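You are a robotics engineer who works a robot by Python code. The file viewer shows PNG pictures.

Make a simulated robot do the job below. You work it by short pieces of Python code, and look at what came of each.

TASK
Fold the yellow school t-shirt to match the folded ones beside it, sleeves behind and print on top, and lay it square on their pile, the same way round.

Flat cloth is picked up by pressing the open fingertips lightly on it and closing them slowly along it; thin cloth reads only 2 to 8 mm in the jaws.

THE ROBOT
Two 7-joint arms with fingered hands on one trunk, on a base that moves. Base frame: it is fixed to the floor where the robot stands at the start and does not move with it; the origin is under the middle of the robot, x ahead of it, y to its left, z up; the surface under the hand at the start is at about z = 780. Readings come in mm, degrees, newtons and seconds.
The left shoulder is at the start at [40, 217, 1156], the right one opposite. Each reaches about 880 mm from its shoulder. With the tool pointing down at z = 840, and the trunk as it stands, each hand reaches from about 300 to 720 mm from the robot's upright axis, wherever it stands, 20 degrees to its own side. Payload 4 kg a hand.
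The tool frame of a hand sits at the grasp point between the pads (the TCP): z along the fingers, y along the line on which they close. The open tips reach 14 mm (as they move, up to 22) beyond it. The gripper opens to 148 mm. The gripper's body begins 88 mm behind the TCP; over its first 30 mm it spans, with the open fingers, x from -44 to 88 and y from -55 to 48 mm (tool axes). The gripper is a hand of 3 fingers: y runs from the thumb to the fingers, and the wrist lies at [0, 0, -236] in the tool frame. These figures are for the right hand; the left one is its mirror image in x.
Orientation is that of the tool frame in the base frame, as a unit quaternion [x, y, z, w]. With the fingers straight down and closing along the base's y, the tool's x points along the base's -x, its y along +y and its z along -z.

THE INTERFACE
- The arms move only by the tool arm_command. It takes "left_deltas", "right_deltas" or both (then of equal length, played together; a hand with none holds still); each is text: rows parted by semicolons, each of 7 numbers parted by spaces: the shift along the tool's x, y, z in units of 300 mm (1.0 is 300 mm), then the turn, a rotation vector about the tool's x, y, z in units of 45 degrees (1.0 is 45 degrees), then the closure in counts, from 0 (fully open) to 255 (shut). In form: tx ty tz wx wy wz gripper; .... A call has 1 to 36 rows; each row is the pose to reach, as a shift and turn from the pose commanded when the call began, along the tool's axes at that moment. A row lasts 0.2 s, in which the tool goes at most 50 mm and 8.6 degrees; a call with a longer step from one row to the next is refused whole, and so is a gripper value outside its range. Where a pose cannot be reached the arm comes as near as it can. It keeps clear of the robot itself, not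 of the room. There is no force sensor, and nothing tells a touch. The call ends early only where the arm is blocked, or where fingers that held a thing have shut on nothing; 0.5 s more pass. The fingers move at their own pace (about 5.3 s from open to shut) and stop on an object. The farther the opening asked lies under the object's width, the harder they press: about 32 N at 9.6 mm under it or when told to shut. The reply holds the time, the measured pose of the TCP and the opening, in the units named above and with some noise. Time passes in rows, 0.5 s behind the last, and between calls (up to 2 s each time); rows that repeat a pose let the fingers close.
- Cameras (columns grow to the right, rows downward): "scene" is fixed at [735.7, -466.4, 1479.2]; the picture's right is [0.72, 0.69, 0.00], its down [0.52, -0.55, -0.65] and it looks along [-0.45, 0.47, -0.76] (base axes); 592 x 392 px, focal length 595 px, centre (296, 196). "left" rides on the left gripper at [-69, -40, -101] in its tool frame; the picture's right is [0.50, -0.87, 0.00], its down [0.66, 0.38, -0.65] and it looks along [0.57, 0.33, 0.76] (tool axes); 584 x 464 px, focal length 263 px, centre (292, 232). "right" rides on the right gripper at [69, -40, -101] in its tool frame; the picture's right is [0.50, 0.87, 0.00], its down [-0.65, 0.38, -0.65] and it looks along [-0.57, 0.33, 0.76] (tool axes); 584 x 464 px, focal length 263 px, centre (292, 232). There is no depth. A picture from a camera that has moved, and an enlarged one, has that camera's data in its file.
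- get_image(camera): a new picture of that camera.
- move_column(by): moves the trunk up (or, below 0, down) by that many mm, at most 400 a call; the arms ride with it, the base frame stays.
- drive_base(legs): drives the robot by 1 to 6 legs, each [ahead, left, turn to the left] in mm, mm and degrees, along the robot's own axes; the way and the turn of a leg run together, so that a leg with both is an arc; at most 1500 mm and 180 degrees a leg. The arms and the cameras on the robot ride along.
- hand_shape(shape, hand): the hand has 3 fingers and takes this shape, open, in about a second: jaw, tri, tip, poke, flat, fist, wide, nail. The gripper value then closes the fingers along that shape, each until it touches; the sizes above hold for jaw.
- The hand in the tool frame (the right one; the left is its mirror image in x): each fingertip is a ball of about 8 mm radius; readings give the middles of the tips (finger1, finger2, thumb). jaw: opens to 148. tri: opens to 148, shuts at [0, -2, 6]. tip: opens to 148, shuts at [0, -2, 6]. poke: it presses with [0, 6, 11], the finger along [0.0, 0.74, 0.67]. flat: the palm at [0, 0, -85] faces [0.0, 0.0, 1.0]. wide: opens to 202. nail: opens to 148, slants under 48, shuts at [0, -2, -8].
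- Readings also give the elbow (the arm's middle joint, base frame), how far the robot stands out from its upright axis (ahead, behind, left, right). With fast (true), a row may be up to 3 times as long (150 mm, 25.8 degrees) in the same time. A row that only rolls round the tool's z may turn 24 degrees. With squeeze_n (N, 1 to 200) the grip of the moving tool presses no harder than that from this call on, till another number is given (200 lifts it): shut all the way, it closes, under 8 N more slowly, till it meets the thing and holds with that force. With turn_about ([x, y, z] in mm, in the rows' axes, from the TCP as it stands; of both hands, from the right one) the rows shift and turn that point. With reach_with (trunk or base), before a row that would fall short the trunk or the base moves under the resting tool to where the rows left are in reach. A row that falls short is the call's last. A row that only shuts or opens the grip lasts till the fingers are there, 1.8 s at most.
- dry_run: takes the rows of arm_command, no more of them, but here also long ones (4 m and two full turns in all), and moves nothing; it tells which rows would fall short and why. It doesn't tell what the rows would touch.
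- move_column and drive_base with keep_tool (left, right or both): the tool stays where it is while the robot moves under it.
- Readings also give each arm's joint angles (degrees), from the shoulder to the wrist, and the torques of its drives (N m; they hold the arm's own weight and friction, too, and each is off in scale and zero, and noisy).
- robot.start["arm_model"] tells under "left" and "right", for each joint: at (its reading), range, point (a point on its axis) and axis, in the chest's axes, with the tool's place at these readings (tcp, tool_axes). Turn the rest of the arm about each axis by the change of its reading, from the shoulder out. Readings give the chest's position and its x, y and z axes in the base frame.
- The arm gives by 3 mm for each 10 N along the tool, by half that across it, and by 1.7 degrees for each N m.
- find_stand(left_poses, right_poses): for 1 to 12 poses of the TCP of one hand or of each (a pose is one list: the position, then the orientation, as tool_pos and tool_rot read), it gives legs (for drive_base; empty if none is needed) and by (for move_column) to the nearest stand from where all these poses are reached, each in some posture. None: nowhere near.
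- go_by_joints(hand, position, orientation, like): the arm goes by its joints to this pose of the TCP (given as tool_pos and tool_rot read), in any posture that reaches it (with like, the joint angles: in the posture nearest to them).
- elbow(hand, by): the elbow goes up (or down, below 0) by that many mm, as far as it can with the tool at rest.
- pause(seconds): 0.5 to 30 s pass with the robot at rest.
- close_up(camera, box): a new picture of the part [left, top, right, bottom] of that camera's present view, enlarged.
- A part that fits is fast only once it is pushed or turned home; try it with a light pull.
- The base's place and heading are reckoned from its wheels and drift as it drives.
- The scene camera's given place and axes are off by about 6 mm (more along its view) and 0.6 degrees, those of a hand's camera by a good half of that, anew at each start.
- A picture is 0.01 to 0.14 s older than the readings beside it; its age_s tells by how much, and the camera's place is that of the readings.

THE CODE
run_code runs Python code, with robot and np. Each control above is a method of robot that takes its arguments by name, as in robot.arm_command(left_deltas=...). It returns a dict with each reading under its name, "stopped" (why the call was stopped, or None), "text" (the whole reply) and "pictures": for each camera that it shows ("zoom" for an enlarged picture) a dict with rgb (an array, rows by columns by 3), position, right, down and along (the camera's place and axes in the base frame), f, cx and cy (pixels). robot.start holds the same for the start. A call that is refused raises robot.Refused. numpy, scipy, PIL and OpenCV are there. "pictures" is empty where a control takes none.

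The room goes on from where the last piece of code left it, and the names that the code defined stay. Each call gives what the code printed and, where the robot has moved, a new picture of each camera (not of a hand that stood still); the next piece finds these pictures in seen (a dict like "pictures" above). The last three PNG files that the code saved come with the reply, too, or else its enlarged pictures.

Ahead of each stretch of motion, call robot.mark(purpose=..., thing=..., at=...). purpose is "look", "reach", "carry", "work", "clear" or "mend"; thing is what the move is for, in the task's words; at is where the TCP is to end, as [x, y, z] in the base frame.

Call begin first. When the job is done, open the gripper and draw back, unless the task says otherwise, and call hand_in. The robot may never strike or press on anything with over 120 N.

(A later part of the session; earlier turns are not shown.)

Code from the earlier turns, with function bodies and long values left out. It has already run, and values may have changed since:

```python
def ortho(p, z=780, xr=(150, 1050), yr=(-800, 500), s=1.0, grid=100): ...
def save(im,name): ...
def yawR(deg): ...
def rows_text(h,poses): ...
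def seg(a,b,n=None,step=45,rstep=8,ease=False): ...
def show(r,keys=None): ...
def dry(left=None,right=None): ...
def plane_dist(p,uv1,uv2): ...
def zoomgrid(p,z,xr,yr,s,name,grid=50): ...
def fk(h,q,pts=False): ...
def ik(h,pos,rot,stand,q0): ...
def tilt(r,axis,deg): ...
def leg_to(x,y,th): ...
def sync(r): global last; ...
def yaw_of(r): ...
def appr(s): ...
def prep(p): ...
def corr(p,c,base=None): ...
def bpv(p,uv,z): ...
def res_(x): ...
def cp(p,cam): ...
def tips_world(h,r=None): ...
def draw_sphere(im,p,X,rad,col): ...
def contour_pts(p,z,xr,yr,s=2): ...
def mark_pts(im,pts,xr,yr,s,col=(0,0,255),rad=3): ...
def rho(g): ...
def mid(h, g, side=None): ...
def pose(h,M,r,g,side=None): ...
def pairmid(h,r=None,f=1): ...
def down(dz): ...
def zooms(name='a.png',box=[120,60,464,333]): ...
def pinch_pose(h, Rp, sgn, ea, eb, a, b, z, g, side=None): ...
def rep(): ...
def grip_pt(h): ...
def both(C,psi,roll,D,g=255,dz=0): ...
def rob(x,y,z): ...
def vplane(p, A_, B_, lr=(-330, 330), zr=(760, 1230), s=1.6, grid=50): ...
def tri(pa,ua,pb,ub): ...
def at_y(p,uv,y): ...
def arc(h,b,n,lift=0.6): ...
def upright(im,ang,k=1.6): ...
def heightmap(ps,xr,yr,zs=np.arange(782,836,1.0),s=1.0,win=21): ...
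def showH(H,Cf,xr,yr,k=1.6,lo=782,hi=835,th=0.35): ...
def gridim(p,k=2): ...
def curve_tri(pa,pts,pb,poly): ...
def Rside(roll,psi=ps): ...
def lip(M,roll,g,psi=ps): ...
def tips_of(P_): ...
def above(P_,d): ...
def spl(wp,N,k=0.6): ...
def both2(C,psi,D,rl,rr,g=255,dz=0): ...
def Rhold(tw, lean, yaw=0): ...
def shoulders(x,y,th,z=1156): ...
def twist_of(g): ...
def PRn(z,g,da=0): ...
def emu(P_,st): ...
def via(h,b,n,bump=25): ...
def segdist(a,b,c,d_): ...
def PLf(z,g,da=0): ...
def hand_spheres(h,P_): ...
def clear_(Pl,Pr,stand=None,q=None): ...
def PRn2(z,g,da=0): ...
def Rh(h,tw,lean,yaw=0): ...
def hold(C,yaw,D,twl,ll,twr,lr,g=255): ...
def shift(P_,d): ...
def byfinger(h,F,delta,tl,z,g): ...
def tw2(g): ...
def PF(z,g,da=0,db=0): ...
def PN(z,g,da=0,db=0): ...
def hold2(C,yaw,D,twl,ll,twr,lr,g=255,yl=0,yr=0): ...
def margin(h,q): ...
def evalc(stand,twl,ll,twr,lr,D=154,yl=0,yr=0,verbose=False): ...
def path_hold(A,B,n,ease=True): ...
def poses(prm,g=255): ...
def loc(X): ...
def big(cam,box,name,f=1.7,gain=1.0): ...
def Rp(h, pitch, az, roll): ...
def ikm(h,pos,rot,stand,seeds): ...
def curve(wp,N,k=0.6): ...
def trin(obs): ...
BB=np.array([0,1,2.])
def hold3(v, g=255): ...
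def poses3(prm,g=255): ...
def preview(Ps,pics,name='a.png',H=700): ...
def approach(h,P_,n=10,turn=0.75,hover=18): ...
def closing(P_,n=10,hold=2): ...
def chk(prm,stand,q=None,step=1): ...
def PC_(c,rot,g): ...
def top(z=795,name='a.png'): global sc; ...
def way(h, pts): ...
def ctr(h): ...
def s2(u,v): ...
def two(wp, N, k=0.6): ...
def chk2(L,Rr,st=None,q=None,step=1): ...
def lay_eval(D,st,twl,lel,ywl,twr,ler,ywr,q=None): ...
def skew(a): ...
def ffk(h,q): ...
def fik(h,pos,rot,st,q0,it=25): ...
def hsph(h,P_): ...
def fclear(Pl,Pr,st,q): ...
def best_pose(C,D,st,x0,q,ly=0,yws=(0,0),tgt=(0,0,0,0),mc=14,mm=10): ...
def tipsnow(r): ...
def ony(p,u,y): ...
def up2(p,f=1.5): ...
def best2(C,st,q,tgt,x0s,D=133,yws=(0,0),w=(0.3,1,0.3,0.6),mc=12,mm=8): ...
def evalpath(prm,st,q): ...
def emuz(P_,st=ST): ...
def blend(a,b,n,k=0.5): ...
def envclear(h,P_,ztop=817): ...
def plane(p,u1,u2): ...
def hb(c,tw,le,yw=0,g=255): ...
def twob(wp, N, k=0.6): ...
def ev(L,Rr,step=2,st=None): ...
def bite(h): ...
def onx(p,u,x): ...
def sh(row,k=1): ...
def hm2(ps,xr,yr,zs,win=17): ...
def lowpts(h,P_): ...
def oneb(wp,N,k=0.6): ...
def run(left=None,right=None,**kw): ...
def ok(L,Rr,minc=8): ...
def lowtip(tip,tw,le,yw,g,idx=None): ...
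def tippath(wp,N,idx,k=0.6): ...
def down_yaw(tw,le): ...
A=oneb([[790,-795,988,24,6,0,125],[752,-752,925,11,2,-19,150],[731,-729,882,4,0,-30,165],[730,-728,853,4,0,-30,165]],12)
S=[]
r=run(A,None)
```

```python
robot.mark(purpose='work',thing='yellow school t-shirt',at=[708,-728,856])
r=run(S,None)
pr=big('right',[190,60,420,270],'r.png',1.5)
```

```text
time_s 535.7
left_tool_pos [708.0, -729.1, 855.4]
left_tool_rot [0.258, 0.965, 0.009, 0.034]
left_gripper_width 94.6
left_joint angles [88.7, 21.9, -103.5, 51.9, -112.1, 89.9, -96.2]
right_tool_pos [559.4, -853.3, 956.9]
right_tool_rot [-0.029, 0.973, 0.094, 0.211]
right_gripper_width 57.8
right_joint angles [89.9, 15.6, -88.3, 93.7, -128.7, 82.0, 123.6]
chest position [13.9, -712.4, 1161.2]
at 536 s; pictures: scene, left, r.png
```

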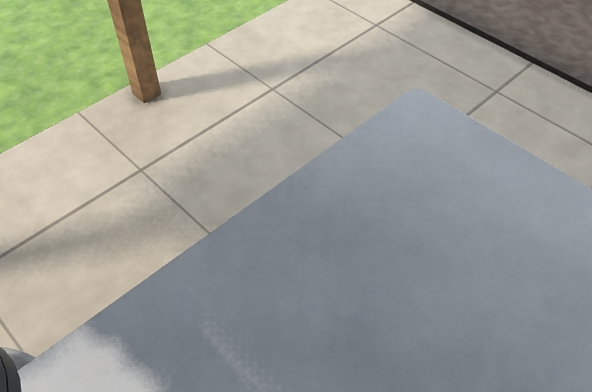

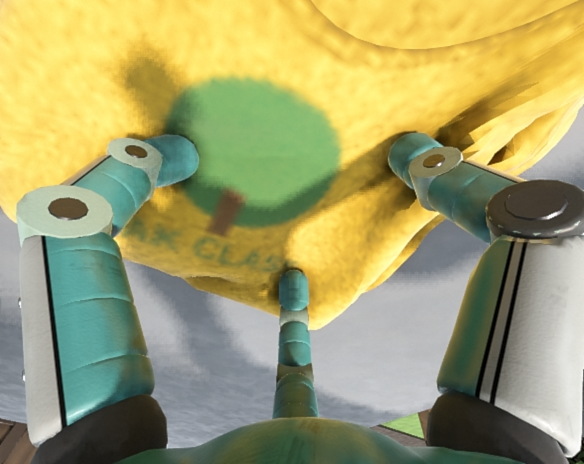

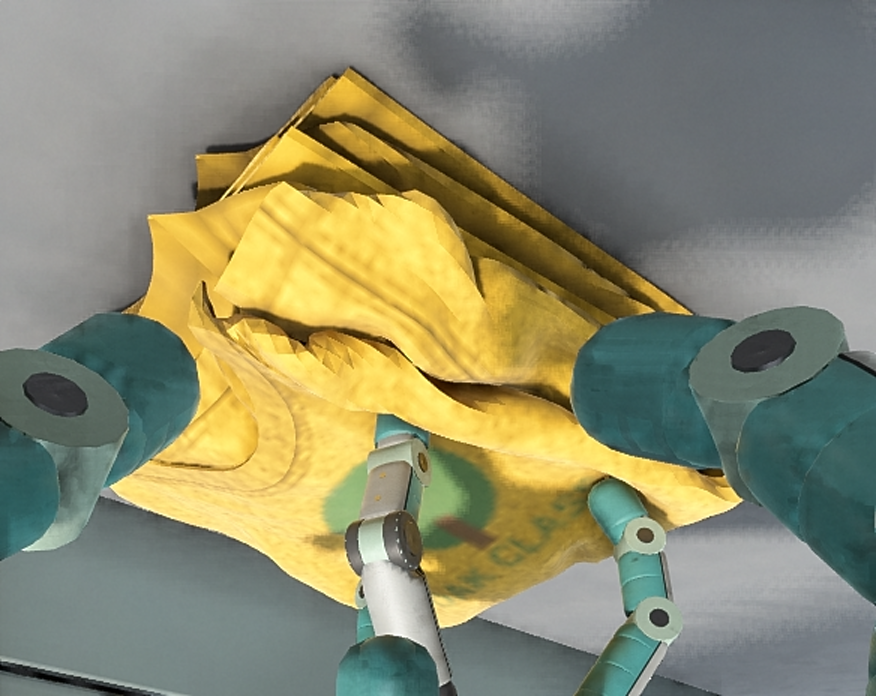

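```python
c0=bite('left')
B_=oneb([[*c0,4,0,-30,90],[709,-728,890,4,0,-30,90],[735,-750,950,12,3,-18,90],[785,-790,995,24,6,0,90]],12)
print(ok(B_,None))
robot.mark(purpose='clear',thing='yellow school t-shirt',at=[785,-790,997])
r=run(B_,None)
pl=big('left',[140,90,470,400],'l.png',1.3)
save(ortho(pl,850,(600,890),(-920,-600),3,25),'o.png')
pr=big('right',[190,60,420,270],'r.png',1.5)
```

```text
clr 72.0 err [0. 0.] marg [38. 36.] env [ 53. 157.]
every row is in reach
True
time_s 538.6
left_tool_pos [783.9, -790.5, 996.8]
left_tool_rot [-0.012, 0.977, -0.051, 0.207]
left_gripper_width 96.1
left_joint angles [97.9, 16.6, -98.5, 46.8, -119.9, 84.0, -60.5]
right_tool_pos [559.3, -853.6, 956.9]
right_tool_rot [-0.029, 0.973, 0.094, 0.211]
right_gripper_width 57.8
right_joint angles [90.0, 15.5, -88.3, 93.7, -128.7, 82.0, 123.7]
chest position [13.9, -712.8, 1161.2]
at 539 s; pictures: scene, left, l.png, o.png, r.png
```

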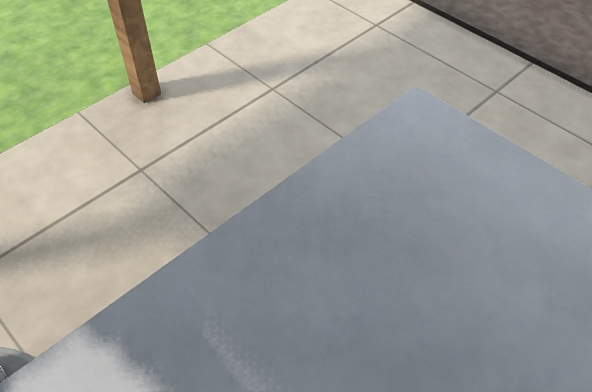

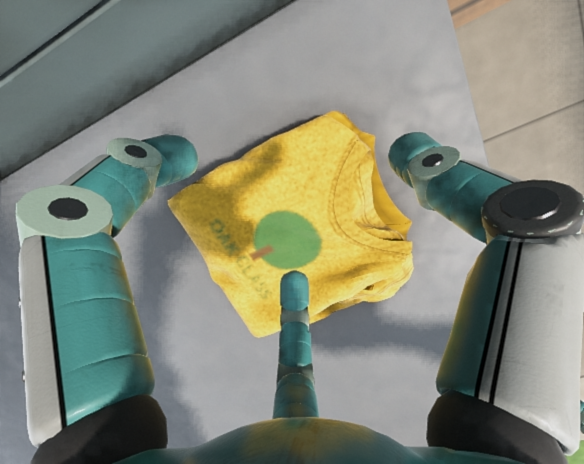

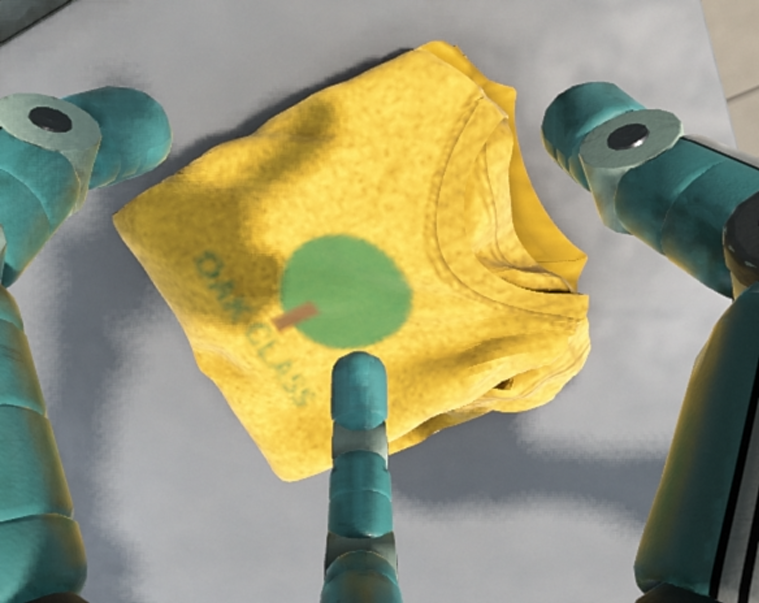

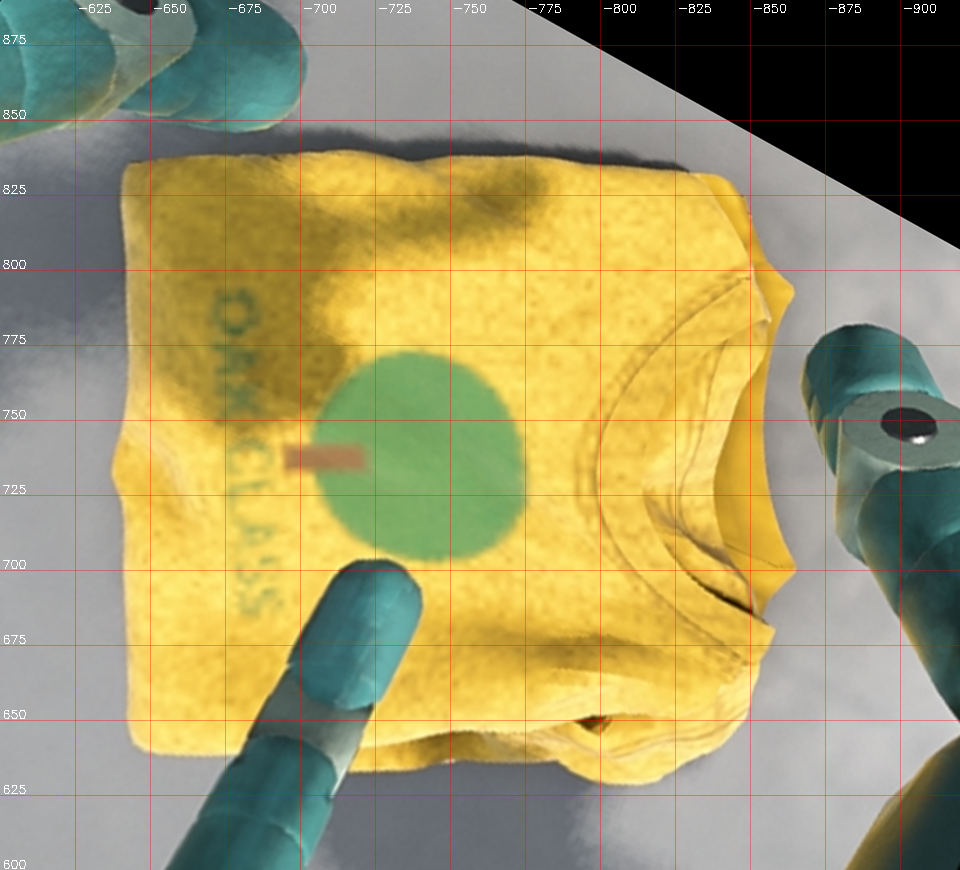

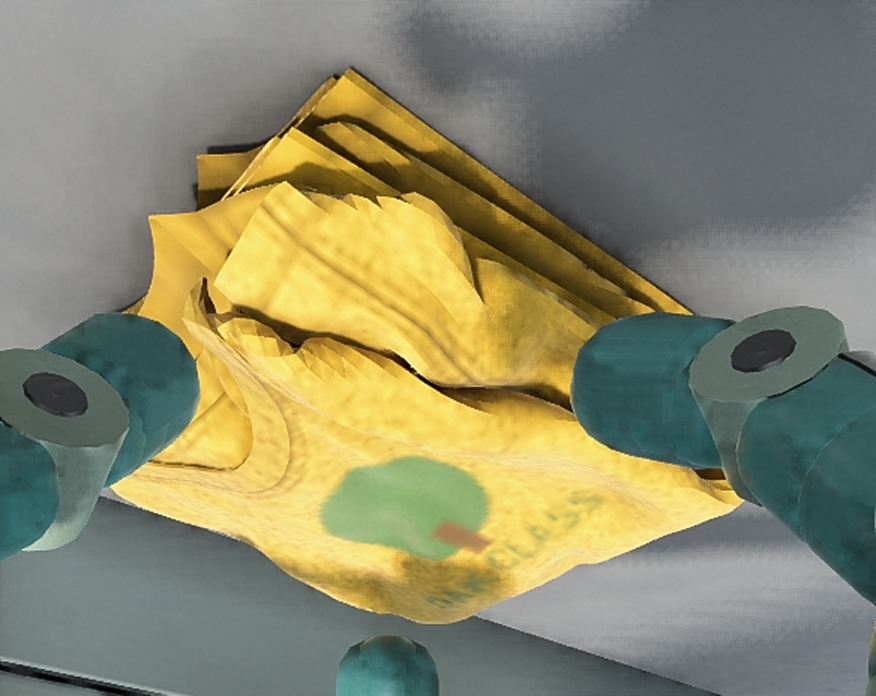

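```python
Lw=oneb([[785,-790,995,24,6,0,90],[715,-715,1005,22,8,0,45],[620,-630,1005,18,10,0,0]],14)
Rw=oneb([[560,-852,955,24,-12,6,150],[520,-872,968,22,-12,6,75],[470,-900,980,20,-12,6,0]],14)
good=ok(Lw,Rw)
if good:
    robot.mark(purpose='clear',thing='yellow school t-shirt',at=[620,-630,1007])
    r=run(Lw,Rw)
    pr=big('right',[150,60,450,330],'r.png',1.3)
```

```text
clr 114.0 err [0. 0.] marg [37. 32.] env [162. 161.]
every row is in reach
time_s 542.8
left_tool_pos [619.0, -630.2, 1006.7]
left_tool_rot [-0.015, 0.983, -0.087, 0.158]
left_gripper_width 147.8
left_joint angles [104.0, 55.4, -96.6, 108.5, -123.6, 92.4, -41.5]
right_tool_pos [469.3, -900.7, 981.8]
right_tool_rot [-0.034, 0.979, 0.094, 0.18]
right_gripper_width 147.8
right_joint angles [93.1, 28.5, -86.6, 112.4, -125.2, 88.2, 125.6]
chest position [13.0, -711.8, 1161.2]
at 543 s; pictures: scene, right, left, r.png
```

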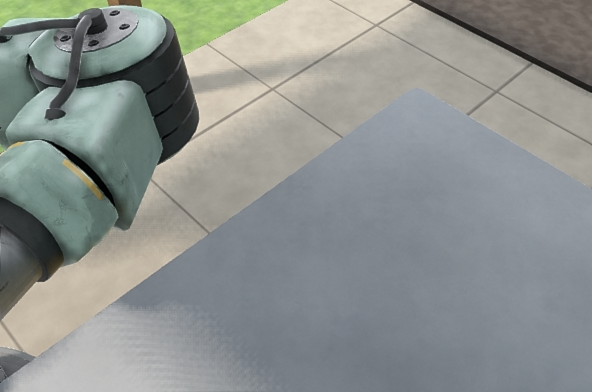

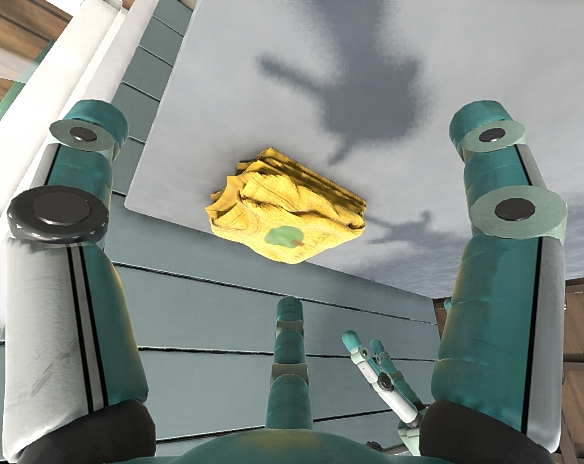

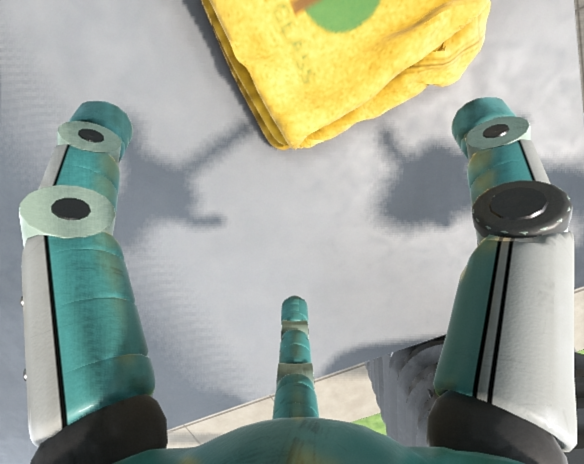

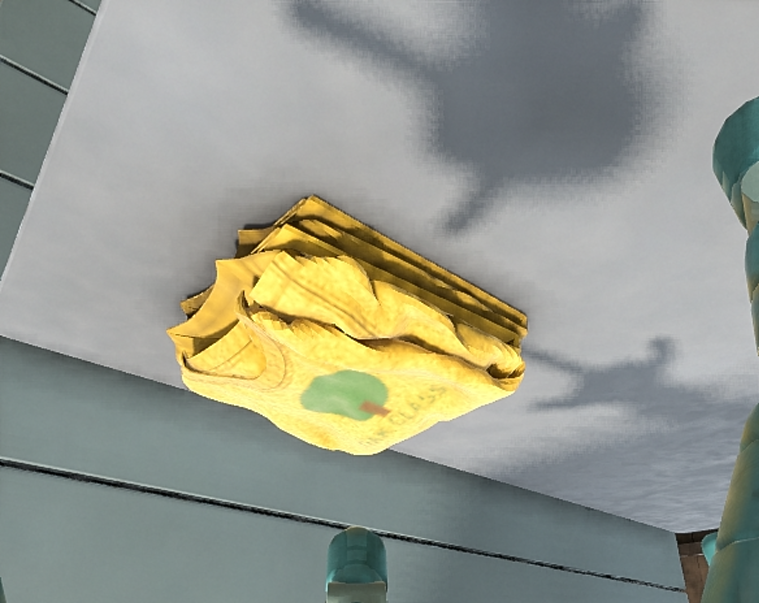

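Request:
hand_in()

```text
Handed in.
```

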